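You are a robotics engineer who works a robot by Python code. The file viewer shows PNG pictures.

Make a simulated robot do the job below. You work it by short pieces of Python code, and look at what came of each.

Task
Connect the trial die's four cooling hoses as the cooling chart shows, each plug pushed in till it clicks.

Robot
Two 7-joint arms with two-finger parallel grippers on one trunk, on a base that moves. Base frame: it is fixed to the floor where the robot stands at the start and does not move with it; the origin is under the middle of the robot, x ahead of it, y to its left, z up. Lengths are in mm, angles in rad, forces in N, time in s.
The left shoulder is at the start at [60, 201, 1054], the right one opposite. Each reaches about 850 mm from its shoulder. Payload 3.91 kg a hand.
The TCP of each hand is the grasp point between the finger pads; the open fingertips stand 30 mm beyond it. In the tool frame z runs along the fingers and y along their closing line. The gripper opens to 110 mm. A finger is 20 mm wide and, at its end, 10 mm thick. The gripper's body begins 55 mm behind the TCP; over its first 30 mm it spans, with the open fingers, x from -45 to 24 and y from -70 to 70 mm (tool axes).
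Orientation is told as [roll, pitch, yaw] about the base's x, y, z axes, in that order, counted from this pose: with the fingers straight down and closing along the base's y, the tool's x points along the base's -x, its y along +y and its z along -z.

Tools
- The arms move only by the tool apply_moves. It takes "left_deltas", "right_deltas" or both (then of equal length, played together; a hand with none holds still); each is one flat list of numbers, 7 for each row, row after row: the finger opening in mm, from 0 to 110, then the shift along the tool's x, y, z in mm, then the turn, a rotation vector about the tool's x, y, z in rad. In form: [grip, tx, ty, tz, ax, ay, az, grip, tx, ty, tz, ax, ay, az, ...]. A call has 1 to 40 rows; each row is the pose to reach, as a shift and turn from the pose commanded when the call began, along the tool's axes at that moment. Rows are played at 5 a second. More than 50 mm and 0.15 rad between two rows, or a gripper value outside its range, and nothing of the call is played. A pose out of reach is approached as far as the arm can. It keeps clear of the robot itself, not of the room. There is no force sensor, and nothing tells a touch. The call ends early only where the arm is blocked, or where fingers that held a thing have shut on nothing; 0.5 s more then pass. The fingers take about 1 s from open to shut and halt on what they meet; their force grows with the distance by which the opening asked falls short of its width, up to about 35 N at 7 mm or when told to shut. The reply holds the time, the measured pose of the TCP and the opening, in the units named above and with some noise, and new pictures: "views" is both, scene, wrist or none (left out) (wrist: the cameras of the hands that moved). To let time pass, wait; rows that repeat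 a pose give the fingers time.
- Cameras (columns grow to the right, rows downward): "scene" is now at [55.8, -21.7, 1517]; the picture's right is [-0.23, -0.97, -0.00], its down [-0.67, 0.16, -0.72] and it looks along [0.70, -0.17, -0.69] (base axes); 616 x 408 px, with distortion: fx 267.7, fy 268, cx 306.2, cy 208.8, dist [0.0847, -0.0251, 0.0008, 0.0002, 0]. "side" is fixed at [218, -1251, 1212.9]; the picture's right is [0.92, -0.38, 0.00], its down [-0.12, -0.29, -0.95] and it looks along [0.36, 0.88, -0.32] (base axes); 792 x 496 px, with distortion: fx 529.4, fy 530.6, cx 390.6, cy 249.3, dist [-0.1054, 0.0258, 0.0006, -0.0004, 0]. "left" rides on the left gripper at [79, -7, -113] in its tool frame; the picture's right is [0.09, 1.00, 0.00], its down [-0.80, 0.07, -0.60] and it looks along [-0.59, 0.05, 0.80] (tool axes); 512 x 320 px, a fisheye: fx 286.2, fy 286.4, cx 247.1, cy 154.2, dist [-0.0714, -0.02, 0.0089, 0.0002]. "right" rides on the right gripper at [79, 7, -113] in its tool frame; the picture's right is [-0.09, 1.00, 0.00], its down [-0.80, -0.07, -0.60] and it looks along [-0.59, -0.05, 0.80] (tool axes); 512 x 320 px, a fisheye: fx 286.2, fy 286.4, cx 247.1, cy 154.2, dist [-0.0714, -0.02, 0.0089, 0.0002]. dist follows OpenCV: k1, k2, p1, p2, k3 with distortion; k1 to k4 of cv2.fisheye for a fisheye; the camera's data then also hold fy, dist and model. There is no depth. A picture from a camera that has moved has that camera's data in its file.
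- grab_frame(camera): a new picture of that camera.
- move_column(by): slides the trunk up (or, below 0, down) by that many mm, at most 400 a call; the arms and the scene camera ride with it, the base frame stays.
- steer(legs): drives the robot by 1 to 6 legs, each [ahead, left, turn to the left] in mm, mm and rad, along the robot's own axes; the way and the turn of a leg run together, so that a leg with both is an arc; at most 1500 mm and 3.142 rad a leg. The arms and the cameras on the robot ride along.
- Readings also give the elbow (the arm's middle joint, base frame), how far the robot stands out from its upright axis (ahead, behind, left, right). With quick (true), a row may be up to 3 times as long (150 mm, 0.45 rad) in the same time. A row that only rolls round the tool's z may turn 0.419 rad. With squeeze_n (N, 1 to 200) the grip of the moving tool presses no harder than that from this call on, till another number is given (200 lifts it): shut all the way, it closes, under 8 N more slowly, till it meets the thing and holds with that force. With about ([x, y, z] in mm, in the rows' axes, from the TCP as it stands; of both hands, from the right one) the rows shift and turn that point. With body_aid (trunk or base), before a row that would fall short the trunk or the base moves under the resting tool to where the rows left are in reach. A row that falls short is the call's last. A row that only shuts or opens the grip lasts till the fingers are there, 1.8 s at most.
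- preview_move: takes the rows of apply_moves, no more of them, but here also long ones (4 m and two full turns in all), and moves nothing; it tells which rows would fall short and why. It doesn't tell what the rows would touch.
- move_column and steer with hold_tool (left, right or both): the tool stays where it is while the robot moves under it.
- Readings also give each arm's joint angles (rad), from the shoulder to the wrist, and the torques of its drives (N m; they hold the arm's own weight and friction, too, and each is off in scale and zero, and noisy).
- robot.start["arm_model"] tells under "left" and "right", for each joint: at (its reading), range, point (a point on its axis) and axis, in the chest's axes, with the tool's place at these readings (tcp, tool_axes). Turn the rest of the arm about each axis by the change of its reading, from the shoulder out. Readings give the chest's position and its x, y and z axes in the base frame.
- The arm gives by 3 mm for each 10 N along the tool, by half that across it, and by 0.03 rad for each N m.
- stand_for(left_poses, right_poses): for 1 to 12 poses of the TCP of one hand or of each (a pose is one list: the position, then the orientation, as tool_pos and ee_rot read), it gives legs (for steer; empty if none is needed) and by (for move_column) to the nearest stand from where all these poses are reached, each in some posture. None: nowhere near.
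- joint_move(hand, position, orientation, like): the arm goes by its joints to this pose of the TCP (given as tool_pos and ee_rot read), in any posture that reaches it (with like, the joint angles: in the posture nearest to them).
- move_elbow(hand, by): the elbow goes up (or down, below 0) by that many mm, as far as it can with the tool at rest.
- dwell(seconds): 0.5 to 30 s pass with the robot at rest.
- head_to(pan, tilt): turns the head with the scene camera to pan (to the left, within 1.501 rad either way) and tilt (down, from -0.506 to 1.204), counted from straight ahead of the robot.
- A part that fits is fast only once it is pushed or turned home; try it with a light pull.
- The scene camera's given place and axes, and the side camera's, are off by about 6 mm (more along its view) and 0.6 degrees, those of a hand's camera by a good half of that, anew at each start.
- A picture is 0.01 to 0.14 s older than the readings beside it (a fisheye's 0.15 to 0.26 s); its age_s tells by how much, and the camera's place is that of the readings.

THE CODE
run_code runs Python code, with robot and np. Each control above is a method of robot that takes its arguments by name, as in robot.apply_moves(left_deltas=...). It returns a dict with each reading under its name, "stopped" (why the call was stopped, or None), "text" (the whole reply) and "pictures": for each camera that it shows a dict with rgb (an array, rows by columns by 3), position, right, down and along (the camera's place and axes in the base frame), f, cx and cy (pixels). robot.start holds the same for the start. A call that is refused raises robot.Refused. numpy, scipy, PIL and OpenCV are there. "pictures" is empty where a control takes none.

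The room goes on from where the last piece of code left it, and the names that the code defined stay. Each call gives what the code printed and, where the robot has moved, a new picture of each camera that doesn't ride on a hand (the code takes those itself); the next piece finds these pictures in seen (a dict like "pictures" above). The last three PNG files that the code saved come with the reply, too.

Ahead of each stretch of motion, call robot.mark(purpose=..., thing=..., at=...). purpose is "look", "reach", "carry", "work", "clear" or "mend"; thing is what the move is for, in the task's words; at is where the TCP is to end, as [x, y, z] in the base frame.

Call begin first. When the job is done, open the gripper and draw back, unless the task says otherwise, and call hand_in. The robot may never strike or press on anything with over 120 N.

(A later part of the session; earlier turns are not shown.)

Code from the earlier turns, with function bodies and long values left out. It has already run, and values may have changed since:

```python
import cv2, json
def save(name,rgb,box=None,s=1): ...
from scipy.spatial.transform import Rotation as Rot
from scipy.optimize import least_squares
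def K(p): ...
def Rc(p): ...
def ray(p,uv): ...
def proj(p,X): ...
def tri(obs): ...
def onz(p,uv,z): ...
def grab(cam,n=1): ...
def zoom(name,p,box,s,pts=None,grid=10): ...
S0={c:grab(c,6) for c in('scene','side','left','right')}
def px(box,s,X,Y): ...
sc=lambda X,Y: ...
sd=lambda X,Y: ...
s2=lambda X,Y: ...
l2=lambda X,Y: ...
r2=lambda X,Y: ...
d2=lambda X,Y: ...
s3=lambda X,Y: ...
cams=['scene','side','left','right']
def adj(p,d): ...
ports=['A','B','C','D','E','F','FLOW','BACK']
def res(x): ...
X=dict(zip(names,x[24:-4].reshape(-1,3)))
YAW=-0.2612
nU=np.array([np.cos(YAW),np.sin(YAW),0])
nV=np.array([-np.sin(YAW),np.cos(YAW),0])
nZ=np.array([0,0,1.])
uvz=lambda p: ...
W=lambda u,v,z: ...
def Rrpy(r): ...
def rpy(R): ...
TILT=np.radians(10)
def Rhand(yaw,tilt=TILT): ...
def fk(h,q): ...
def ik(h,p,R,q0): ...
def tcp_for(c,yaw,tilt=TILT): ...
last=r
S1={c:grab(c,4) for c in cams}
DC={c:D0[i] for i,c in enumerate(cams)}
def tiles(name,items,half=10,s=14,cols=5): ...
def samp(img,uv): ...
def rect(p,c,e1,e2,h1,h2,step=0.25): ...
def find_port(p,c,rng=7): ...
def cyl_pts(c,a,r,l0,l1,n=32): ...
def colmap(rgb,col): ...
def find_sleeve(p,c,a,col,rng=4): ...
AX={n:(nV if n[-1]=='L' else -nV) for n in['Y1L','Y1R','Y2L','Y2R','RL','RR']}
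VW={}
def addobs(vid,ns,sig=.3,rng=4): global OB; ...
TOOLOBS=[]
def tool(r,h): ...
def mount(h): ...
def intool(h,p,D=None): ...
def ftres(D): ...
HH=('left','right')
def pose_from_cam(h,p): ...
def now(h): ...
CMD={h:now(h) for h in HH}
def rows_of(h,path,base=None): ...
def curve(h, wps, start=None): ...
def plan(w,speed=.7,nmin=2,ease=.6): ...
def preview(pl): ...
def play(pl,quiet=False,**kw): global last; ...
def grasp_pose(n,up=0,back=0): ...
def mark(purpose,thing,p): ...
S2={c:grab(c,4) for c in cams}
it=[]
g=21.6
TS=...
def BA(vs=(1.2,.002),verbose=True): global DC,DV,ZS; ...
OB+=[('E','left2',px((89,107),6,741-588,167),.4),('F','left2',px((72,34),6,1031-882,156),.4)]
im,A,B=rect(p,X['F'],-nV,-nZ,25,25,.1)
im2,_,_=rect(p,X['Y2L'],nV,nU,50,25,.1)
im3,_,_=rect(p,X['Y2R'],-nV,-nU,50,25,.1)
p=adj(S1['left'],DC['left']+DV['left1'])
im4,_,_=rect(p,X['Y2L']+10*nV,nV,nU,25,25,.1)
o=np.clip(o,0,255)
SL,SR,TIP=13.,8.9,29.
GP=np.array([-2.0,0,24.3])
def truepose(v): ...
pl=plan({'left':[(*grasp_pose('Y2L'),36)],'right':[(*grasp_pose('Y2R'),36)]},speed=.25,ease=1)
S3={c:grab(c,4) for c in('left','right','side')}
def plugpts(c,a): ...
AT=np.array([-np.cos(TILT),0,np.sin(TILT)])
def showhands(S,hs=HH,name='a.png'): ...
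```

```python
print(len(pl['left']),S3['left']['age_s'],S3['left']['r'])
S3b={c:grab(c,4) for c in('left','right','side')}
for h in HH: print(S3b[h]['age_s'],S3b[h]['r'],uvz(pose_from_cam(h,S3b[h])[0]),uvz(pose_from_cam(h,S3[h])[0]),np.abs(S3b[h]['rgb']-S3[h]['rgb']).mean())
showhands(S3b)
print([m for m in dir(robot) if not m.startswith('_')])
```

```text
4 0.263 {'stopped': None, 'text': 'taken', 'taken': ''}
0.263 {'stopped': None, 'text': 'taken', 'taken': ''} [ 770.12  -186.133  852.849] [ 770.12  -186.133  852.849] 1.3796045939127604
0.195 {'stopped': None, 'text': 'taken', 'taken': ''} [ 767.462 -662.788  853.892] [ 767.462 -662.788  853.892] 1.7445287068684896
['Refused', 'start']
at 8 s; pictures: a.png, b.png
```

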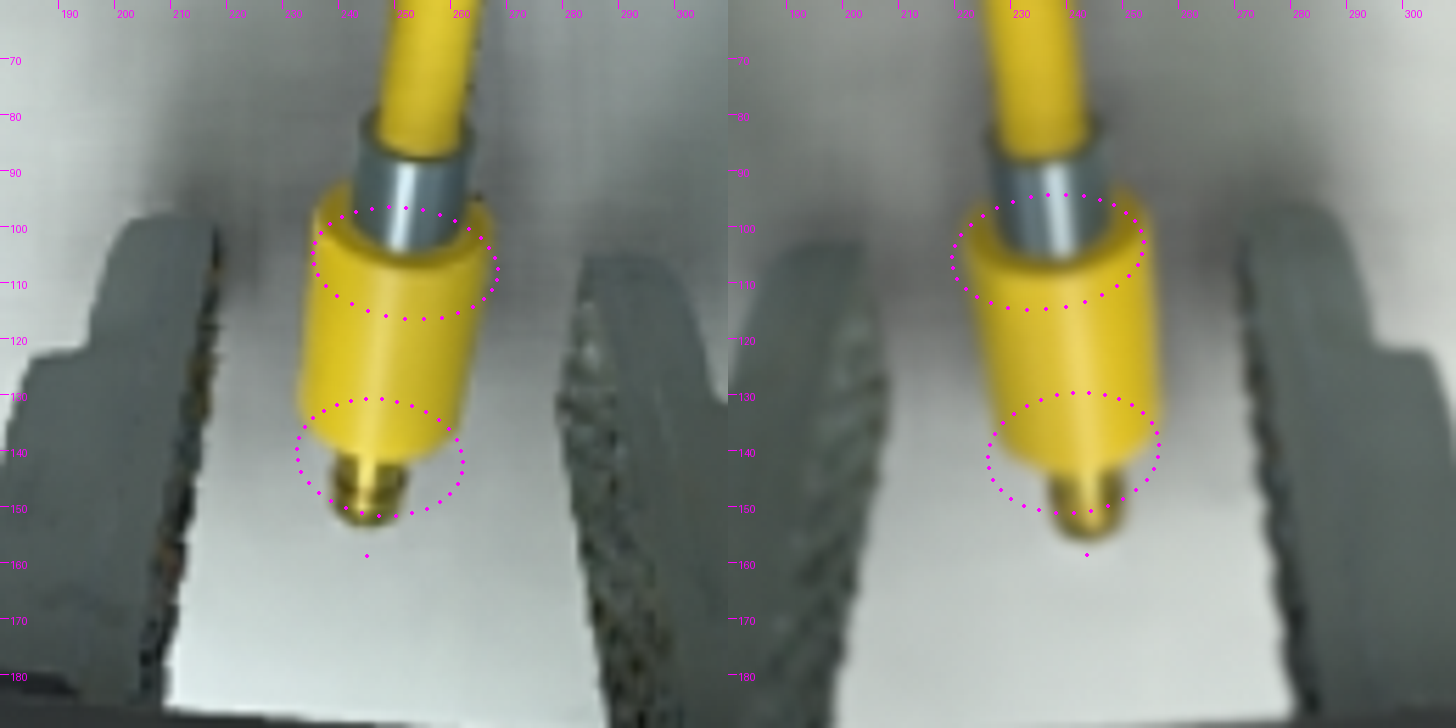

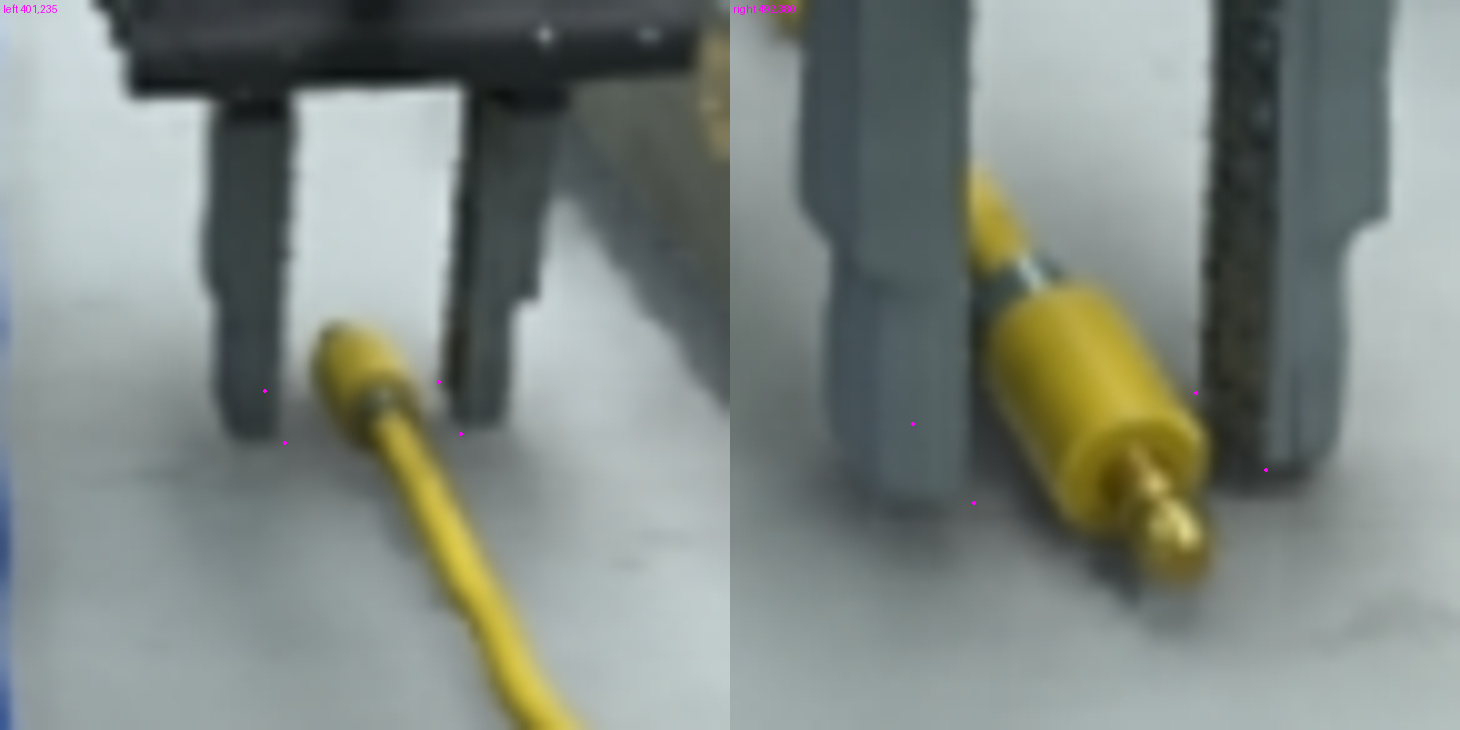

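```python
r=play({h:[(0,*CMD[h])] for h in HH})
S4={c:grab(c,4) for c in('left','right','side')}
print([S4[c]['age_s'] for c in S4])
showhands(S4)
```

```text
t 9.2 left at [ 770.3 -185.8  853. ] err [0.2 4.2 1.2] [-0.7 -2.8  7.2] read-cam [-1.   0.1 -0.2] gap 16.4 
   q [-0.702, 1.15, -0.45, 1.316, -0.073, 0.958, 2.086] tau [-5.17, -16.92, -1.27, -3.81, -0.08, 0.07, 0.08]
t 9.2 right at [ 768.6 -661.7  852.6] err [-0.9  0.1  0.5] [-6.  -1.7  0.5] read-cam [0.  0.9 1.1] gap 16.2 
   q [0.328, 0.792, -0.185, 1.316, -0.463, 0.85, 1.395] tau [-5.48, -15.83, 1.3, -5.25, -0.15, -0.08, 0.06]
[0.258, 0.191, 0.061]
at 9 s; pictures: scene, side, a.png, b.png
```

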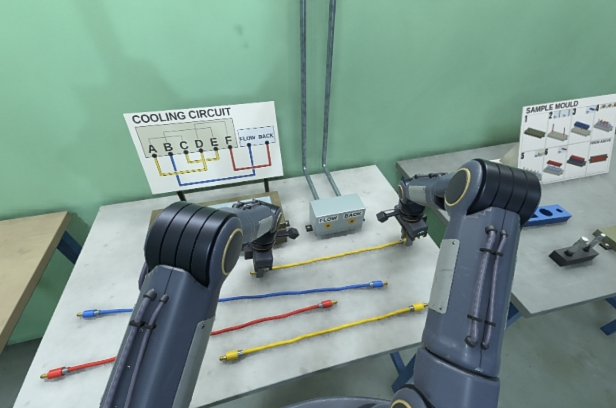

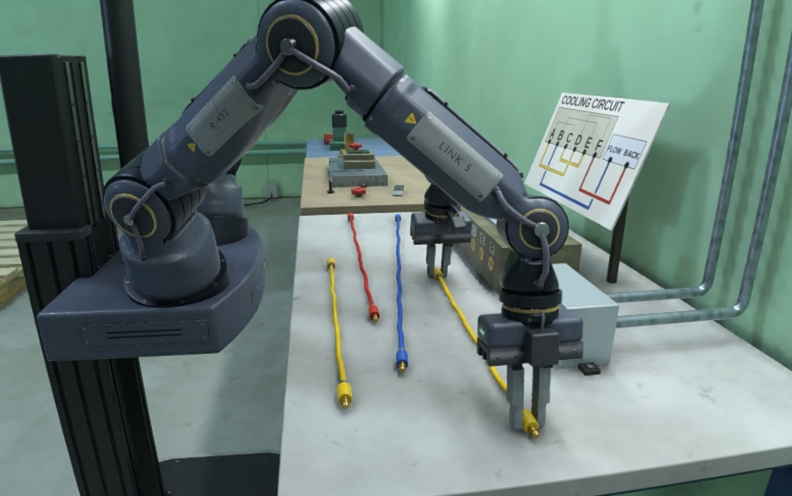

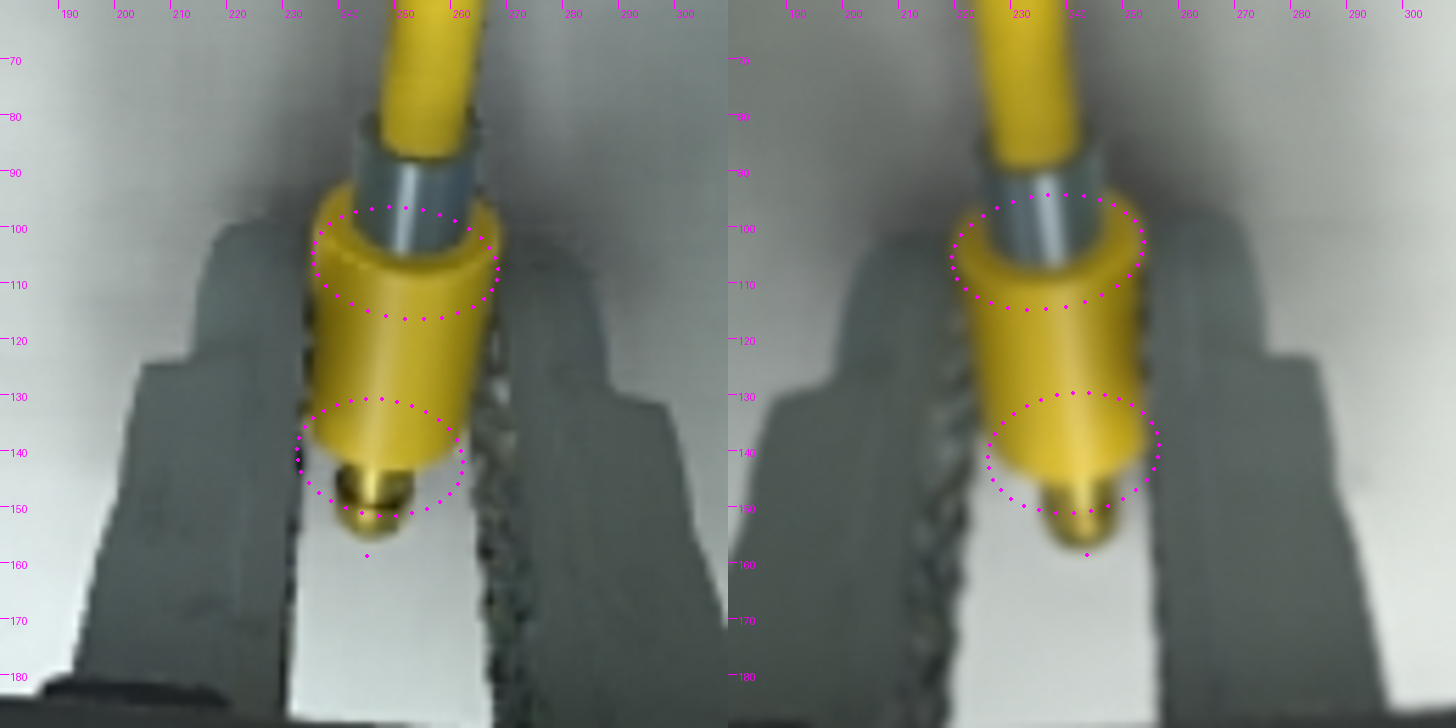

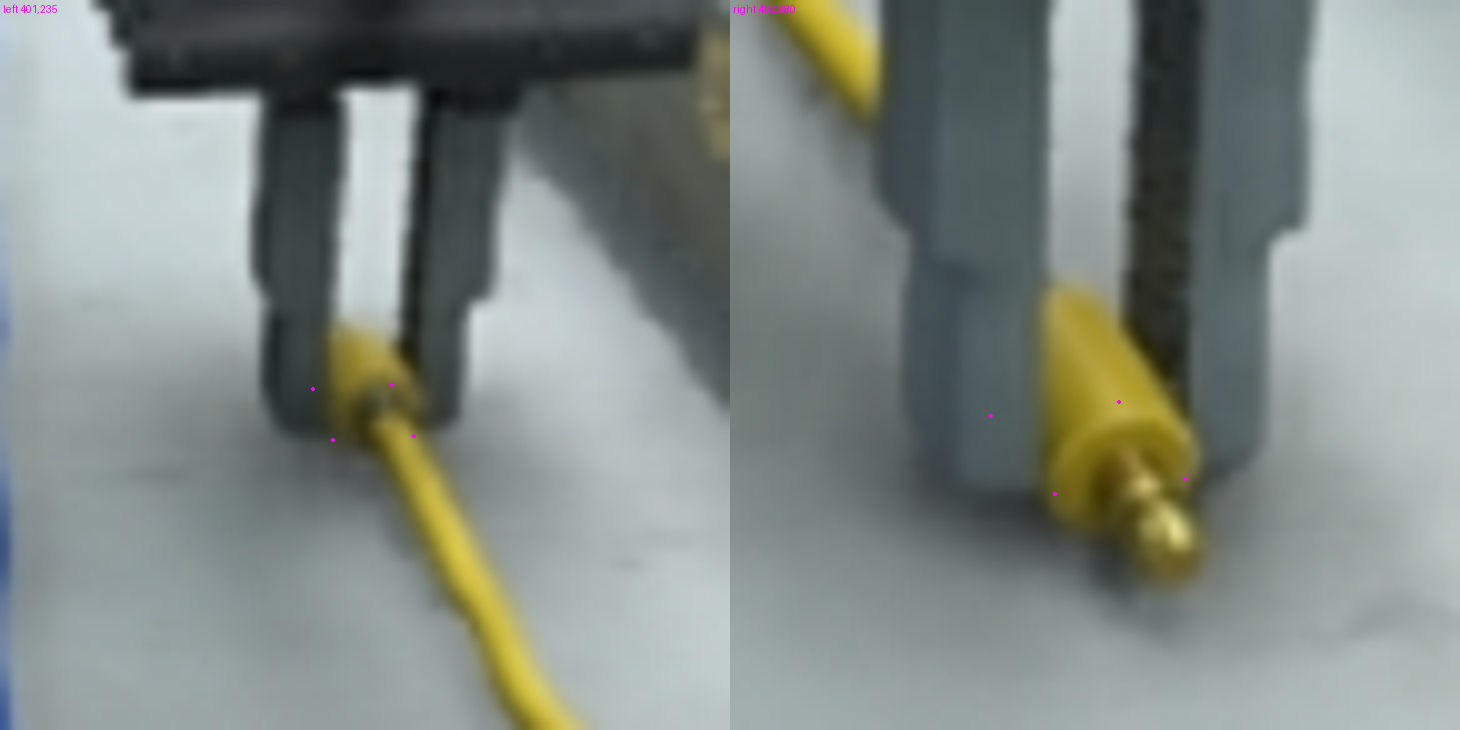

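```python
it=[]
for h in HH: it.append((h,S4[h],np.array([249 if h=='left' else 239,120]),None))
tiles('a.png',it,half=42,s=9,cols=2)
# scene view of the grips
sc4=grab('scene',4); p=adj(sc4,DC['scene'])
tiles('b.png',[(n,p,proj(p,X[n]),None) for n in('Y2L','Y2R')],half=18,s=18,cols=2)
```

```text
at 9 s; pictures: a.png, b.png
```

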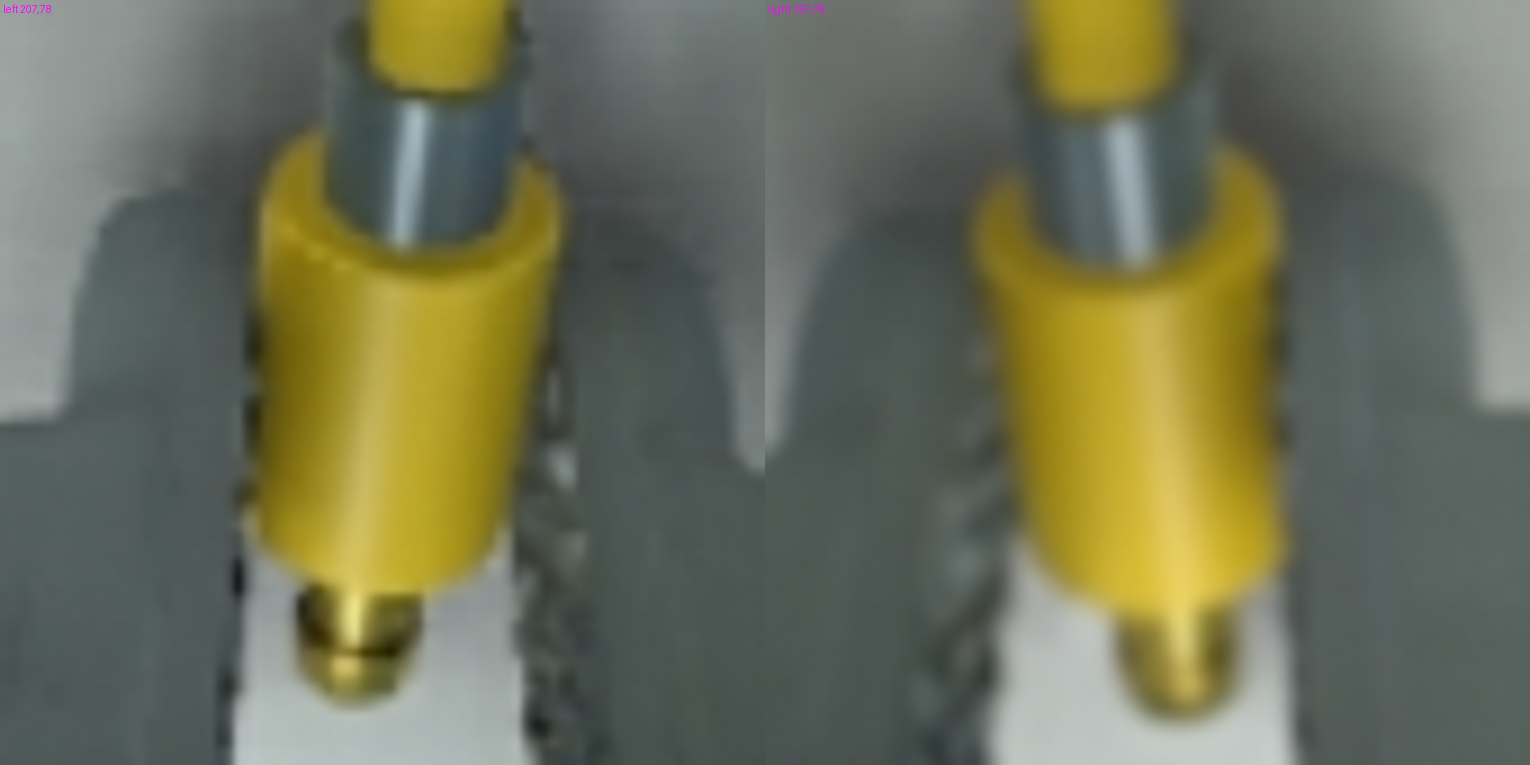

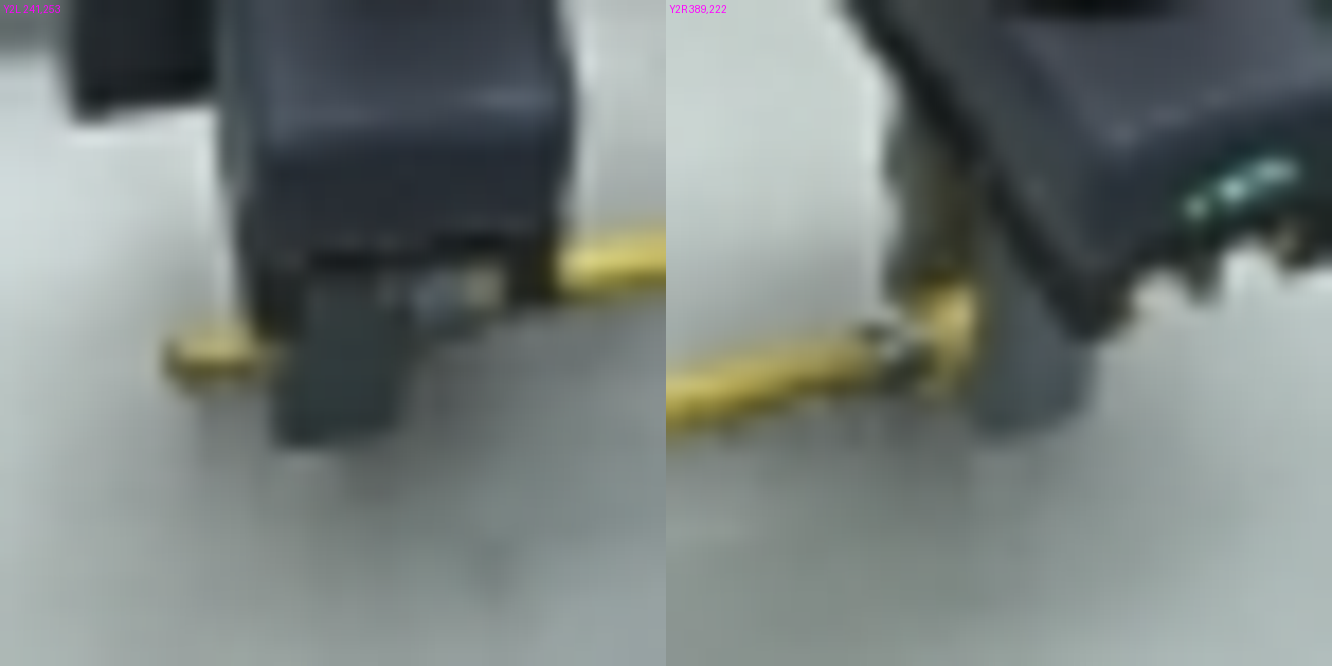

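```python
SR=9.; NR=4.3
UT=np.array([-np.sin(TILT),0,-np.cos(TILT)]); YT=np.array([0,1.,0])
def plug_tool(prm):
    ax,lat,up,pitch,yw=prm; a=AT*np.cos(pitch)+UT*np.sin(pitch); u=UT*np.cos(pitch)-AT*np.sin(pitch); a=a+yw*YT
    return GP+ax*AT+lat*YT+up*UT,a/np.linalg.norm(a),u
def feats(q,prm):
    c,a,u=plug_tool(prm); s=c+(TIP-NR)*a; d=s-q['position']; d/=np.linalg.norm(d); e=a-d*(a@d); e/=np.linalg.norm(e)
    return proj(q,[c-SL*a+SR*u,c+SL*a+SR*u,s+NR*e,c-SL*a-SR*YT,c-SL*a+SR*YT])
F4={'left':[px((207,78),9,*a) for a in((410,288),(372,594),(352,708),(258,195),(565,205))],'right':[px((197,78),9,*a) for a in((370,300),(400,610),(417,720),(207,228),(519,205))]}
for h in HH:
    q=intool(h,S4[h]); F=np.array(F4[h])
    for up in(0,-1,-2,-3,-4):
        def f(x):
            e=feats(q,[x[0],x[1],up,0,0])-F; return np.r_[e[:3,1],e[2:,0]]
        s=least_squares(f,[0,0]); print(h,up,s.x,s.fun.round(1))
```

```text
left 0 [-5.171 -0.233] [-0.9  1.8 -0.8 -0.5  0.2  0.2]
left -1 [-4.275 -0.153] [-0.7  1.7 -0.9 -0.4  0.3  0. ]
left -2 [-3.378 -0.073] [-0.5  1.6 -1.1 -0.4  0.5 -0.1]
left -3 [-2.481  0.007] [-0.3  1.5 -1.3 -0.3  0.6 -0.3]
left -4 [-1.584  0.087] [-0.1  1.3 -1.5 -0.3  0.7 -0.5]
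right 0 [-3.283  0.235] [-1.2  1.8 -0.3  0.9 -0.6 -0.2]
right -1 [-2.374  0.142] [-1.   1.7 -0.5  0.9 -0.4 -0.3]
right -2 [-1.465  0.049] [-0.8  1.6 -0.7  0.8 -0.2 -0.5]
right -3 [-0.555 -0.044] [-0.6  1.4 -0.9  0.8 -0.1 -0.6]
right -4 [ 0.356 -0.137] [-0.3  1.3 -1.   0.8  0.1 -0.7]
at 9 s; pictures: none, as the robot has not moved
```

```python
def blend(h,kp,kr):
    p,R=now(h); CMD[h]=(CMD[h][0]+kp*(p-CMD[h][0]),Rot.from_rotvec(kr*Rot.from_matrix(R@CMD[h][1].T).as_rotvec()).as_matrix()@CMD[h][1])
for h in HH: blend(h,.85,.5)
def prof(n,tail):
    v=np.ones(n); v[0]=.4
    if n>6: v[1]=.8
    for i,a in enumerate(tail[::-1]):
        if i<n-1: v[-1-i]=min(v[-1-i],a)
    return np.cumsum(v)/v.sum()
def plan(w,speed=.7,nmin=3,tail=(.75,.4,.12,.01)):
    cs={h:curve(h,w[h]) for h in w}; n=max(nmin,int(np.ceil(max(c[1] for c in cs.values())/speed)))
    while True:
        t=prof(n,tail); out={h:[cs[h][0](a) for a in t] for h in cs}; ok=True
        for h in out:
            pp,Rp=CMD[h]
            for g,p,R in out[h]:
                if np.linalg.norm(p-pp)>46 or Rot.from_matrix(R@Rp.T).magnitude()>.14: ok=False
                pp,Rp=p,R
        if ok: return out
        n+=1
PT={'left':plug_tool([-3.4,-.1,-2,0,0]),'right':plug_tool([-1.6,.05,-1.8,0,0])}
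def at_port(h,n,gap,dv=0,dz=0):
    R=Rhand(YAW); c,a,u=PT[h]; return X[n]-gap*nU+dv*nV+dz*nZ-R@(c+TIP*a),R
def wp(u,v,z,dyaw,g=0): return W(u,v,z),Rhand(YAW+np.radians(dyaw)),g
def show(pl):
    for i in range(len(list(pl.values())[0])):
        s=''
        for h in pl: g,p,R=pl[h][i]; s+=f"{h[0]} {uvz(p).round(0)} {np.degrees(rpy(R)[2]-YAW):.0f} g{g:.0f}  "
        if len(pl)==2:
            e=[pl[h][i][1]+pl[h][i][2]@(GP-25*AT) for h in HH]; s+=f'ends {np.linalg.norm(e[0]-e[1]):.0f}'
        print(s)
pl=plan({'left':[wp(771,-186,880,83),wp(795,-120,925,40),(*at_port('left','C',16),0)],
         'right':[wp(770,-650,880,-83),wp(785,-470,925,-40),wp(795,-300,900,-5)]},speed=.6)
show(pl); preview(pl)
```

```text
l [ 770. -186.  864.] 88 g0  r [ 769. -658.  863.] -88 g0  ends 435
l [ 771. -186.  881.] 83 g0  r [ 770. -650.  880.] -83 g0  ends 427
l [ 773. -183.  892.] 77 g0  r [ 772. -634.  891.] -77 g0  ends 415
l [ 776. -176.  901.] 70 g0  r [ 773. -614.  900.] -71 g0  ends 403
l [ 779. -166.  910.] 64 g0  r [ 776. -590.  908.] -65 g0  ends 390
l [ 784. -154.  916.] 58 g0  r [ 778. -563.  915.] -59 g0  ends 377
l [ 788. -141.  921.] 52 g0  r [ 780. -535.  920.] -54 g0  ends 364
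l [ 792. -129.  924.] 45 g0  r [ 782. -506.  923.] -48 g0  ends 350
l [ 795. -119.  925.] 39 g0  r [ 784. -478.  925.] -42 g0  ends 336
l [ 799. -109.  924.] 33 g0  r [ 786. -452.  925.] -36 g0  ends 322
l [802. -99. 921.] 27 g0  r [ 788. -424.  923.] -30 g0  ends 308
l [805. -89. 916.] 20 g0  r [ 790. -396.  920.] -24 g0  ends 293
l [808. -79. 910.] 14 g0  r [ 791. -368.  916.] -18 g0  ends 278
l [811. -69. 902.] 8 g0  r [ 793. -338.  910.] -13 g0  ends 263
l [813. -62. 894.] 3 g0  r [ 794. -316.  904.] -8 g0  ends 251
l [815. -58. 890.] 1 g0  r [ 795. -304.  901.] -6 g0  ends 245
l [815. -57. 889.] 0 g0  r [ 795. -300.  900.] -5 g0  ends 243
l [815. -57. 889.] 0 g0  r [ 795. -300.  900.] -5 g0  ends 243
18 rows: every row is in reach
at 9 s; pictures: scene, side
```

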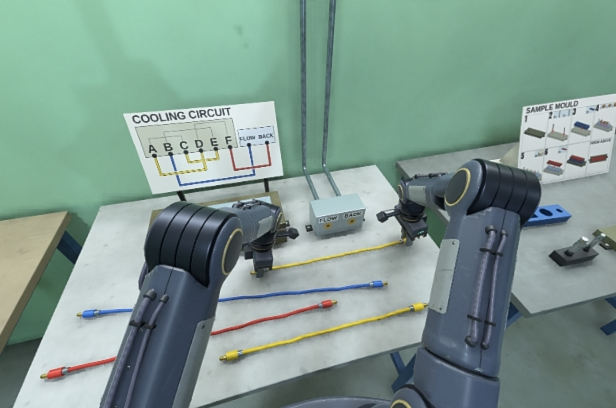

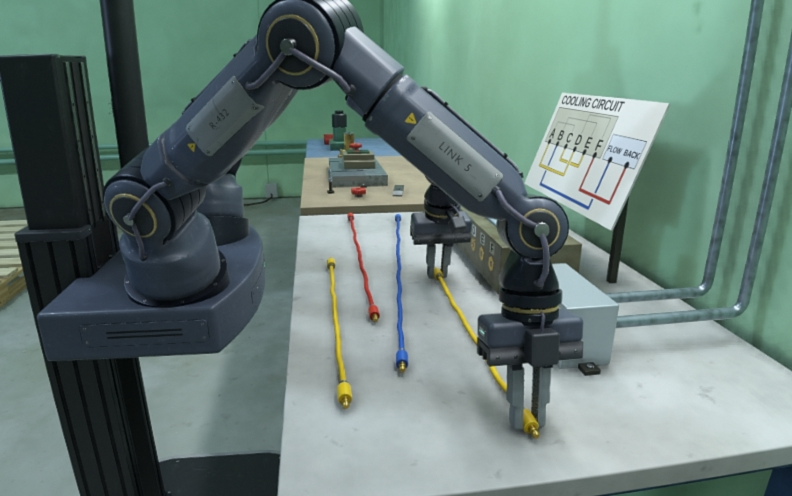

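```python
mark('carry','first yellow cooling hose, plug to port C',pl['left'][-1][1])
r=play(pl)
def look(hs=HH,name='a.png'):
    S={c:grab(c,4) for c in list(hs)+['side']}; ims=[]
    for h in hs:
        p=adj(S[h],DC[h]); q=intool(h,S[h]); c,a,u=PT[h]
        pts=np.vstack([proj(p,[X[k] for k in ports]),proj(q,[c+TIP*a,c+SL*a+SR*u,c-SL*a+SR*u])])
        ims.append(np.array(zoom(None,p,(0,0,512,220),3,pts=pts,grid=20)))
    save(name,np.vstack(ims)); return S
S5=look()
```

```text
!! t: 10.6
left_tool_pos: [705.8, -369.2, 901.8]
left_ee_rot: [0.0, -0.181, 0.948]
left_finger_gap: 16.4
left_joint angles: [-0.693, 1.018, -0.4, 1.361, -0.19, 0.979, 1.766]
left_joint torques: [-5.34, -16.16, -1.27, -3.84, -0.17, -0.04, 0.02]
left_elbow: [482.7, -235.2, 1283.6]
right_tool_pos: [590.1, -791.4, 903.5]
right_ee_rot: [0.002, -0.175, -1.491]
right_finger_gap: 0.0
right_joint angles: [0.26, 0.665, -0.112, 1.428, -0.517, 0.873, 1.176]
right_joint torques: [-5.32, -15.09, 2.19, -4.89, -0.29, -0.04, 0.04]
right_elbow: [351.5, -644.5, 1286.4]
left joints allow a turn about the tool's z of: [5.236, -1.92]
right joints allow a turn about the tool's z of: [2.793, -4.538]
trunk travel left (down, up): [-499.0, 91.0]
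robot x, y, heading: [188.6, -246.5, -0.26]
stands out: [586.0, 287.0, 297.0, 459.0]
chest position: [192.5, -248.0, 1054.8]
chest axes: [[0.9649, -0.2625, -0.0025], [0.2625, 0.9649, 0.0013], [0.0021, -0.0019, 1.0]]
head pan, tilt: [-0.237, 0.766]
stopped in row 5 (right hand): the held thing left the tool; the commanded pose is now the measured one
t 10.6 left at [ 777.4 -175.2  903.8] err [ -37.6 -118.7   15.2] [   2.6   -4.7 1207.9] read-cam [-0.2  0.8 -2. ] gap 16.4 
   q [-0.693, 1.018, -0.4, 1.361, -0.19, 0.979, 1.766] tau [-5.34, -16.16, -1.27, -3.84, -0.17, -0.04, 0.02]
t 10.6 right at [ 772.3 -612.7  902.7] err [ -22.7 -312.7    2.7] [    4.     -1.3 -1144.4] read-cam [2.2 0.5 0.8] gap 0.0 
   q [0.26, 0.665, -0.112, 1.428, -0.517, 0.873, 1.176] tau [-5.32, -15.09, 2.19, -4.89, -0.29, -0.04, 0.04]
at 11 s; pictures: scene, side, a.png
```

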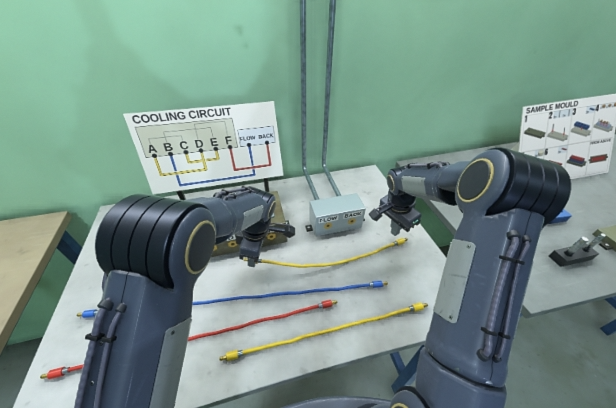

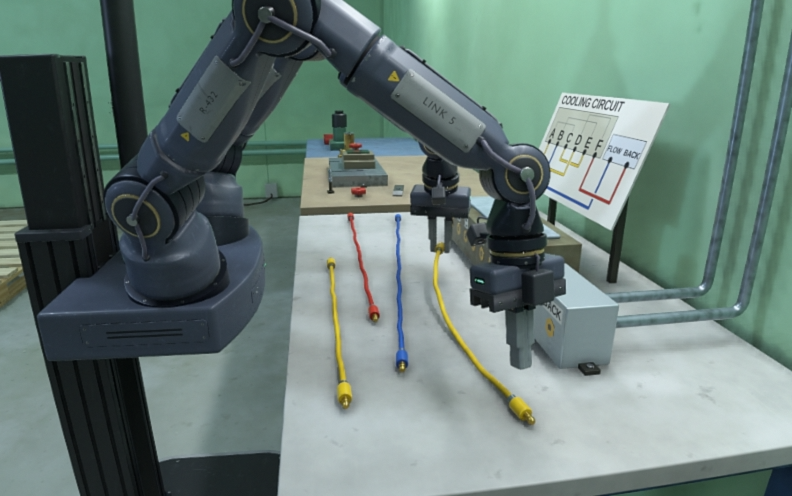

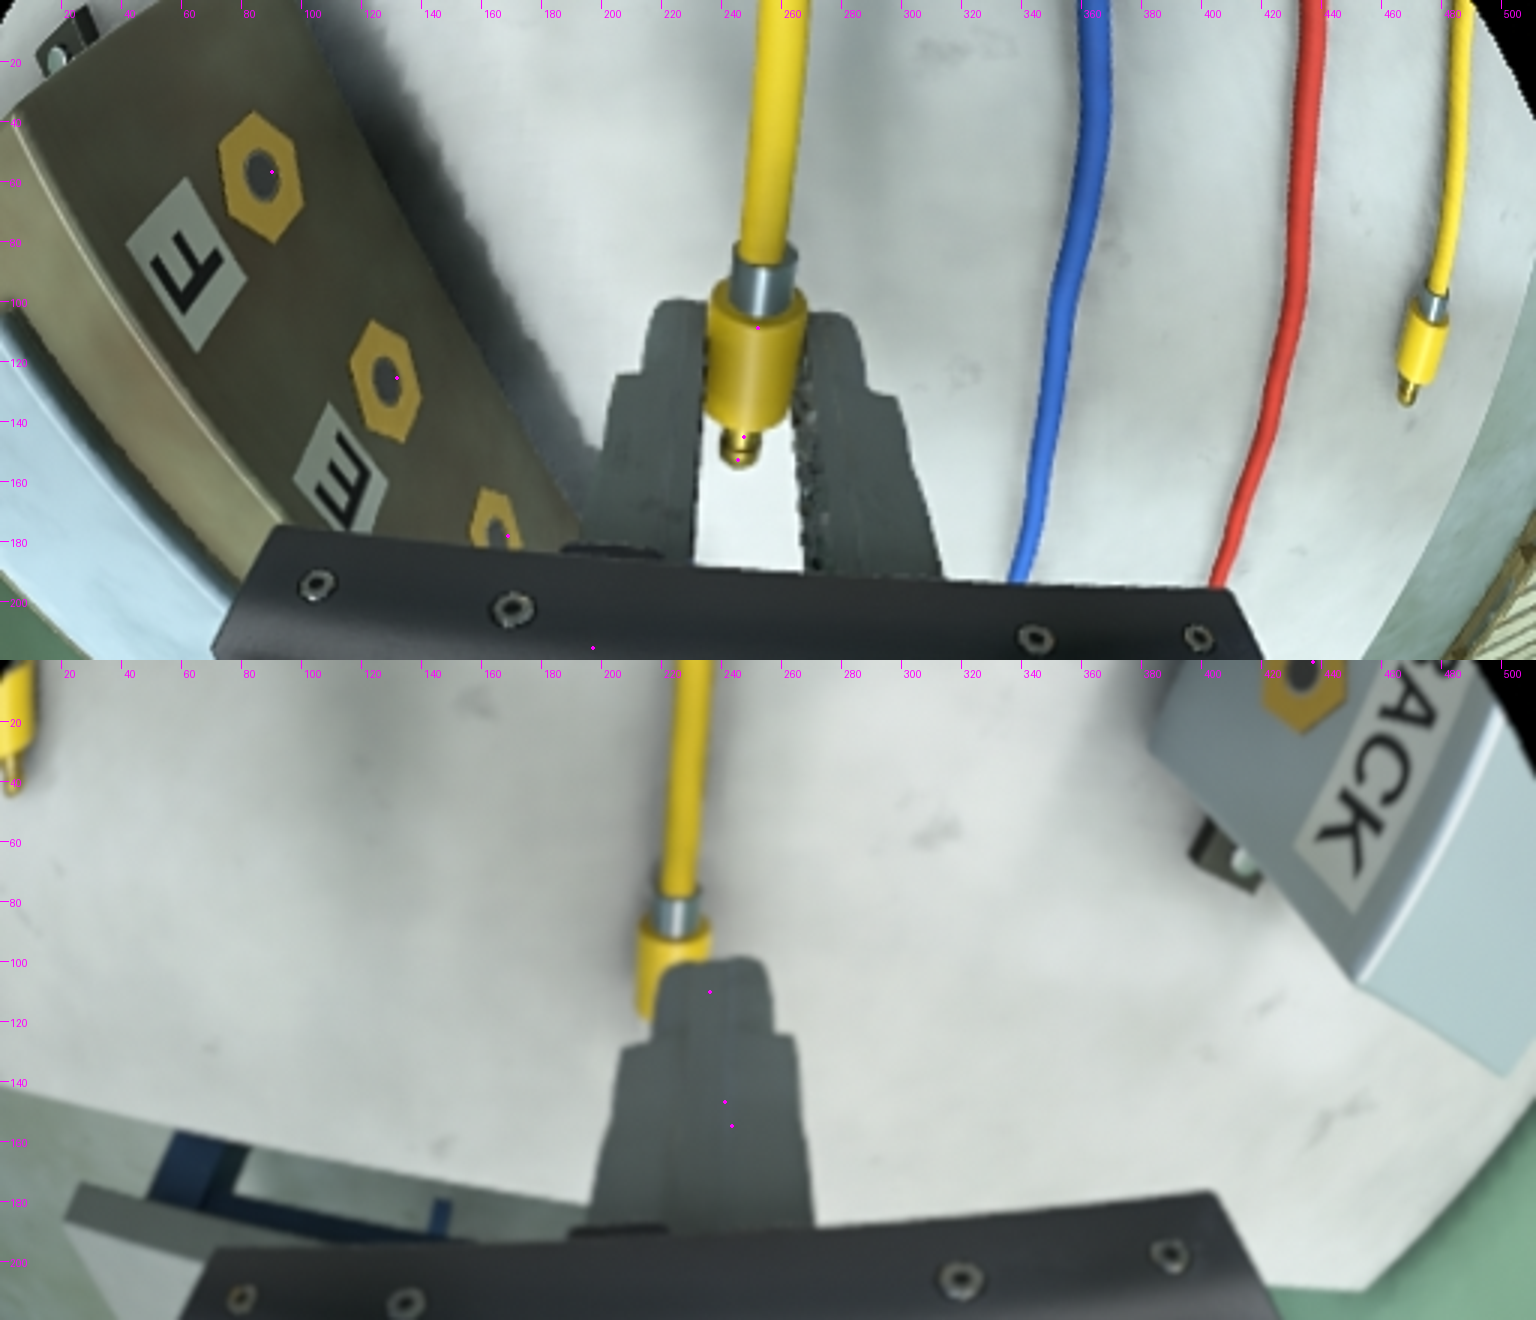

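```python
for h in HH: CMD[h]=now(h)
S5['scene']=grab('scene',4)
sdc=adj(S5['side'],DC['side']); scc=adj(S5['scene'],DC['scene']); it=[]
t,R=CMD['left']; g=8.2; c,a,u=PT['left']
pts=[t+R@np.array([x,y,30]) for x in(-10,10) for y in(-g,g)]+[t+R@(c+k*a) for k in(-25,-13,29)]
it+=[('L side',sdc,proj(sdc,t+R@[0,0,20]),proj(sdc,pts)),('L scene',scc,proj(scc,t+R@[0,0,20]),proj(scc,pts))]
t,R=CMD['right']; pts=[t+R@np.array([x,y,30]) for x in(-10,10) for y in(-10,0,10)]
it+=[('R side',sdc,proj(sdc,t+R@[0,0,20]),proj(sdc,pts)),('plug',sdc,np.array([520,408]),None)]
tiles('a.png',it,half=22,s=16,cols=2)
tiles('b.png',[('4',S4['left'],np.array([249,120]),None),('5',S5['left'],np.array([249,120]),None)],half=42,s=9,cols=2)
```

```text
at 11 s; pictures: a.png, b.png
```

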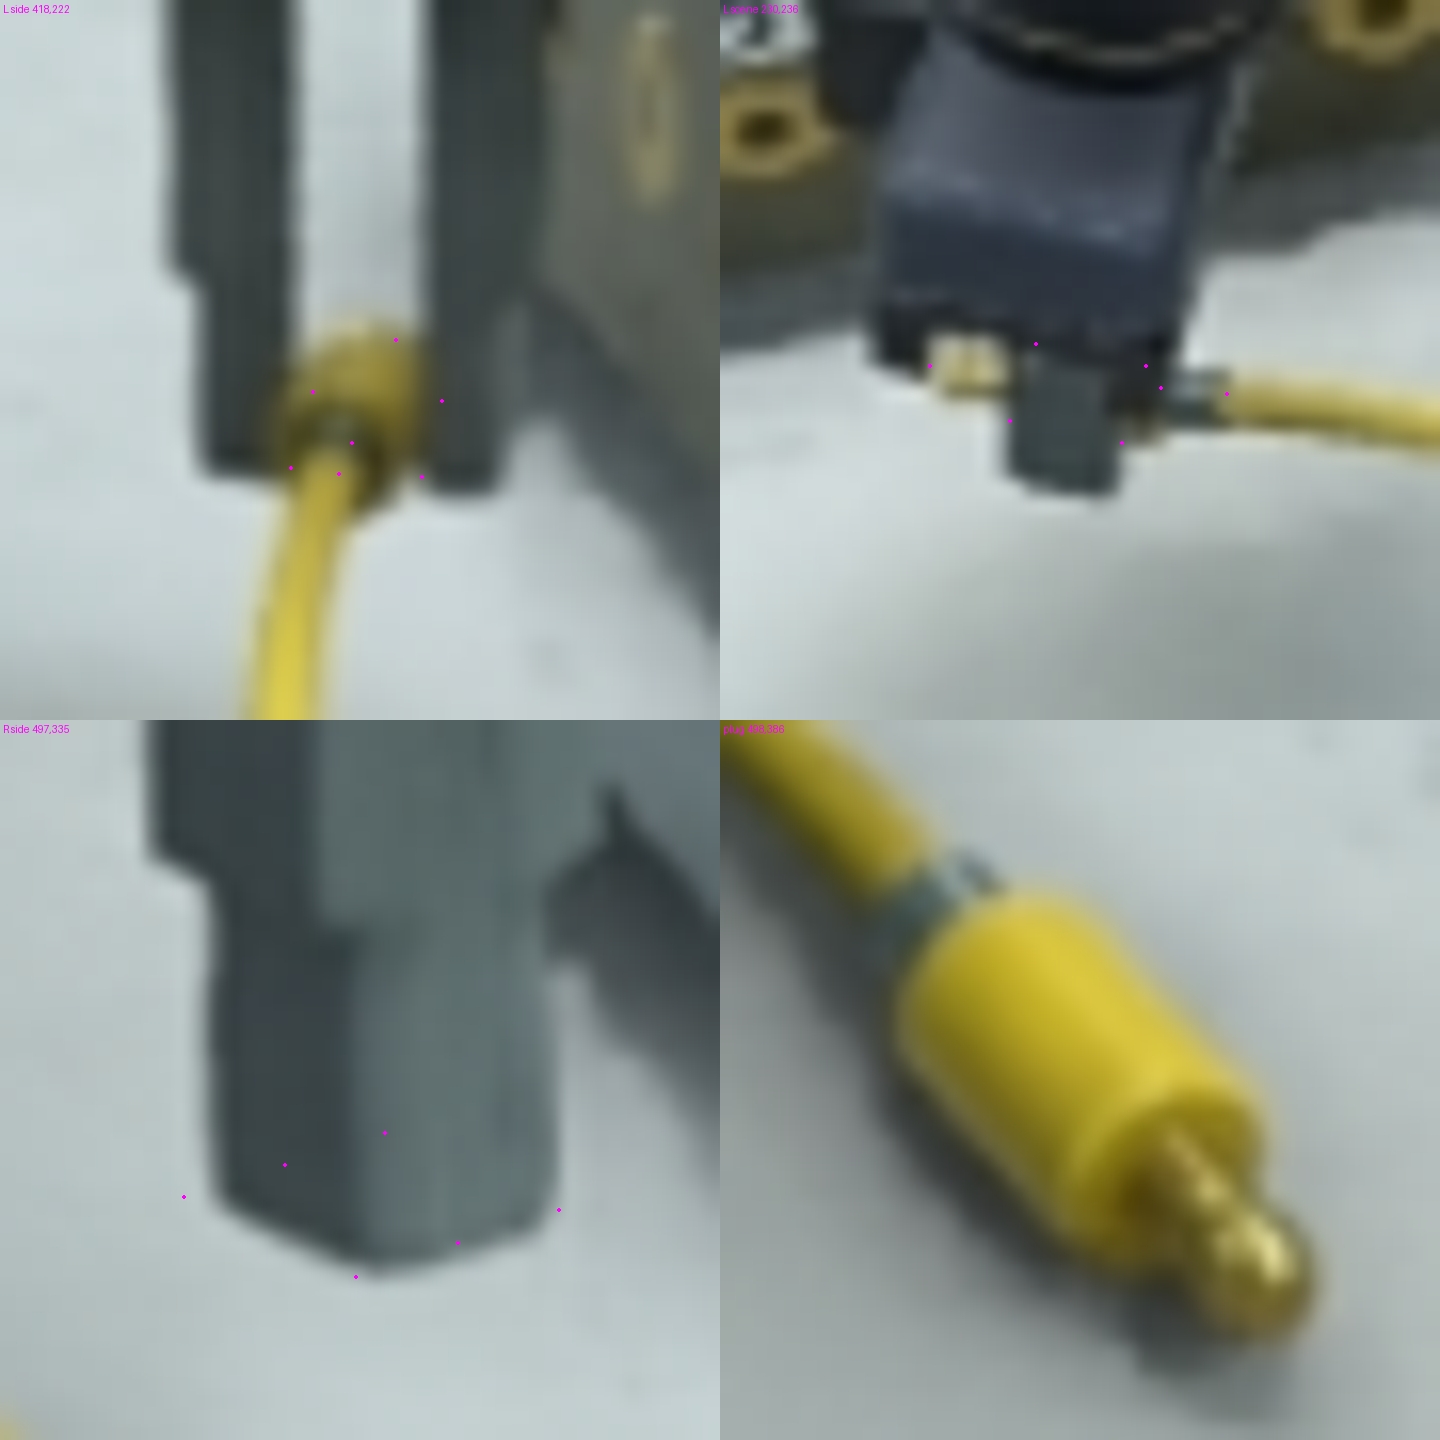

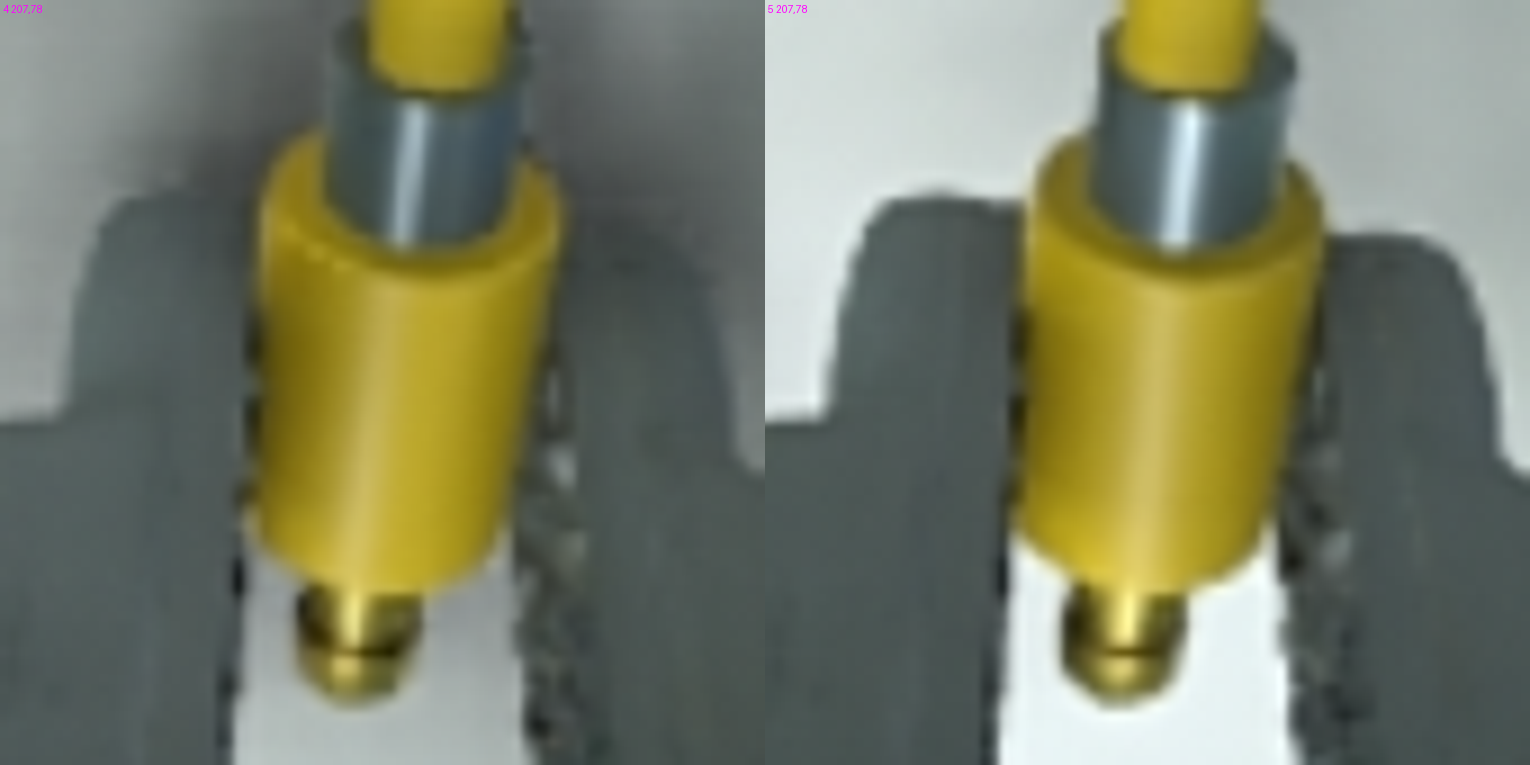

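```python
def find_port(p,c,rng=7,mask=None):
    H=19+rng
    im,A,B=rect(p,c,-nV,-nZ,H,H)
    y=((im[...,0]-im[...,2])/(im[...,0]+40)+0.003*im[...,0]).astype(np.float32)
    a=np.arange(-19,19.01,.25); xx,yy=np.meshgrid(a,a); r=np.hypot(xx,yy)
    hx=np.max([np.abs(xx*np.cos(t)+yy*np.sin(t)) for t in(0,np.pi/3,2*np.pi/3)],0)
    t=((hx<13.4)&(r>6)).astype(np.float32); t=cv2.GaussianBlur(t,(0,0),1.5)-cv2.GaussianBlur(t,(0,0),10); t-=t.mean()
    m=cv2.matchTemplate(y,t,cv2.TM_CCORR); j,i=np.unravel_index(m.argmax(),m.shape)
    return proj(p,c-nV*(i*.25-rng)-nZ*(j*.25-rng))
SL=12.7
VW['left5']=('left',S5['left']);VW['right5']=('right',S5['right']);VW['left4']=('left',S4['left']);VW['right4']=('right',S4['right']);VW['scene5']=('scene',S5['scene'])
it=addobs('left5',['E','F','Y1L'],.4,rng=8)
# dropped plug
rc=adj(S5['right'],DC['right'])
a0=onz(rc,[224.5,92.5],828.3+9); a1=onz(rc,[226,78],828.3+4); print(uvz(a0),uvz(a1))
f0=onz(sdc,px((498,386),16,1165-720,1185-720),828.3); f1=onz(sdc,px((498,386),16,1255-720,1282-720),828.3); f2=onz(sdc,px((498,386),16,905-720,872-720),828.3); print(uvz(f0),uvz(f1),uvz(f2))
a=(f1-f2)/np.linalg.norm(f1-f2); AX['Y2Rb']=a; X['Y2Rb']=f0-SL*a; print(np.degrees(np.arctan2(*uvz(a)[1::-1])),uvz(X['Y2Rb']))
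it+=addobs('scene5',['Y2Rb','Y1R','BR','RR','Y1L','FLOW','BACK'])
it+=[('r',rc,proj(rc,X['Y2Rb']),proj(rc,plugpts(X['Y2Rb'],a))),('s',sdc,proj(sdc,X['Y2Rb']),proj(sdc,plugpts(X['Y2Rb'],a)))]
tiles('a.png',it,half=24,s=7,cols=4)
im,A,B=rect(rc,X['Y2Rb'],a,np.cross(a,nZ),70,25,.1); im=np.clip(im,0,255); im[::50,::50]=[255,0,255]; im[250,::5]=[255,0,255]; save('b.png',im)
```

```text
[ 766.851 -628.755  837.3  ] [ 765.783 -620.121  832.3  ]
[ 770.684 -656.283  828.3  ] [ 772.856 -668.54   828.3  ] [ 765.528 -614.196  828.3  ]
-82.32021958991223 [ 768.987 -643.696  828.3  ]
at 11 s; pictures: a.png, b.png
```

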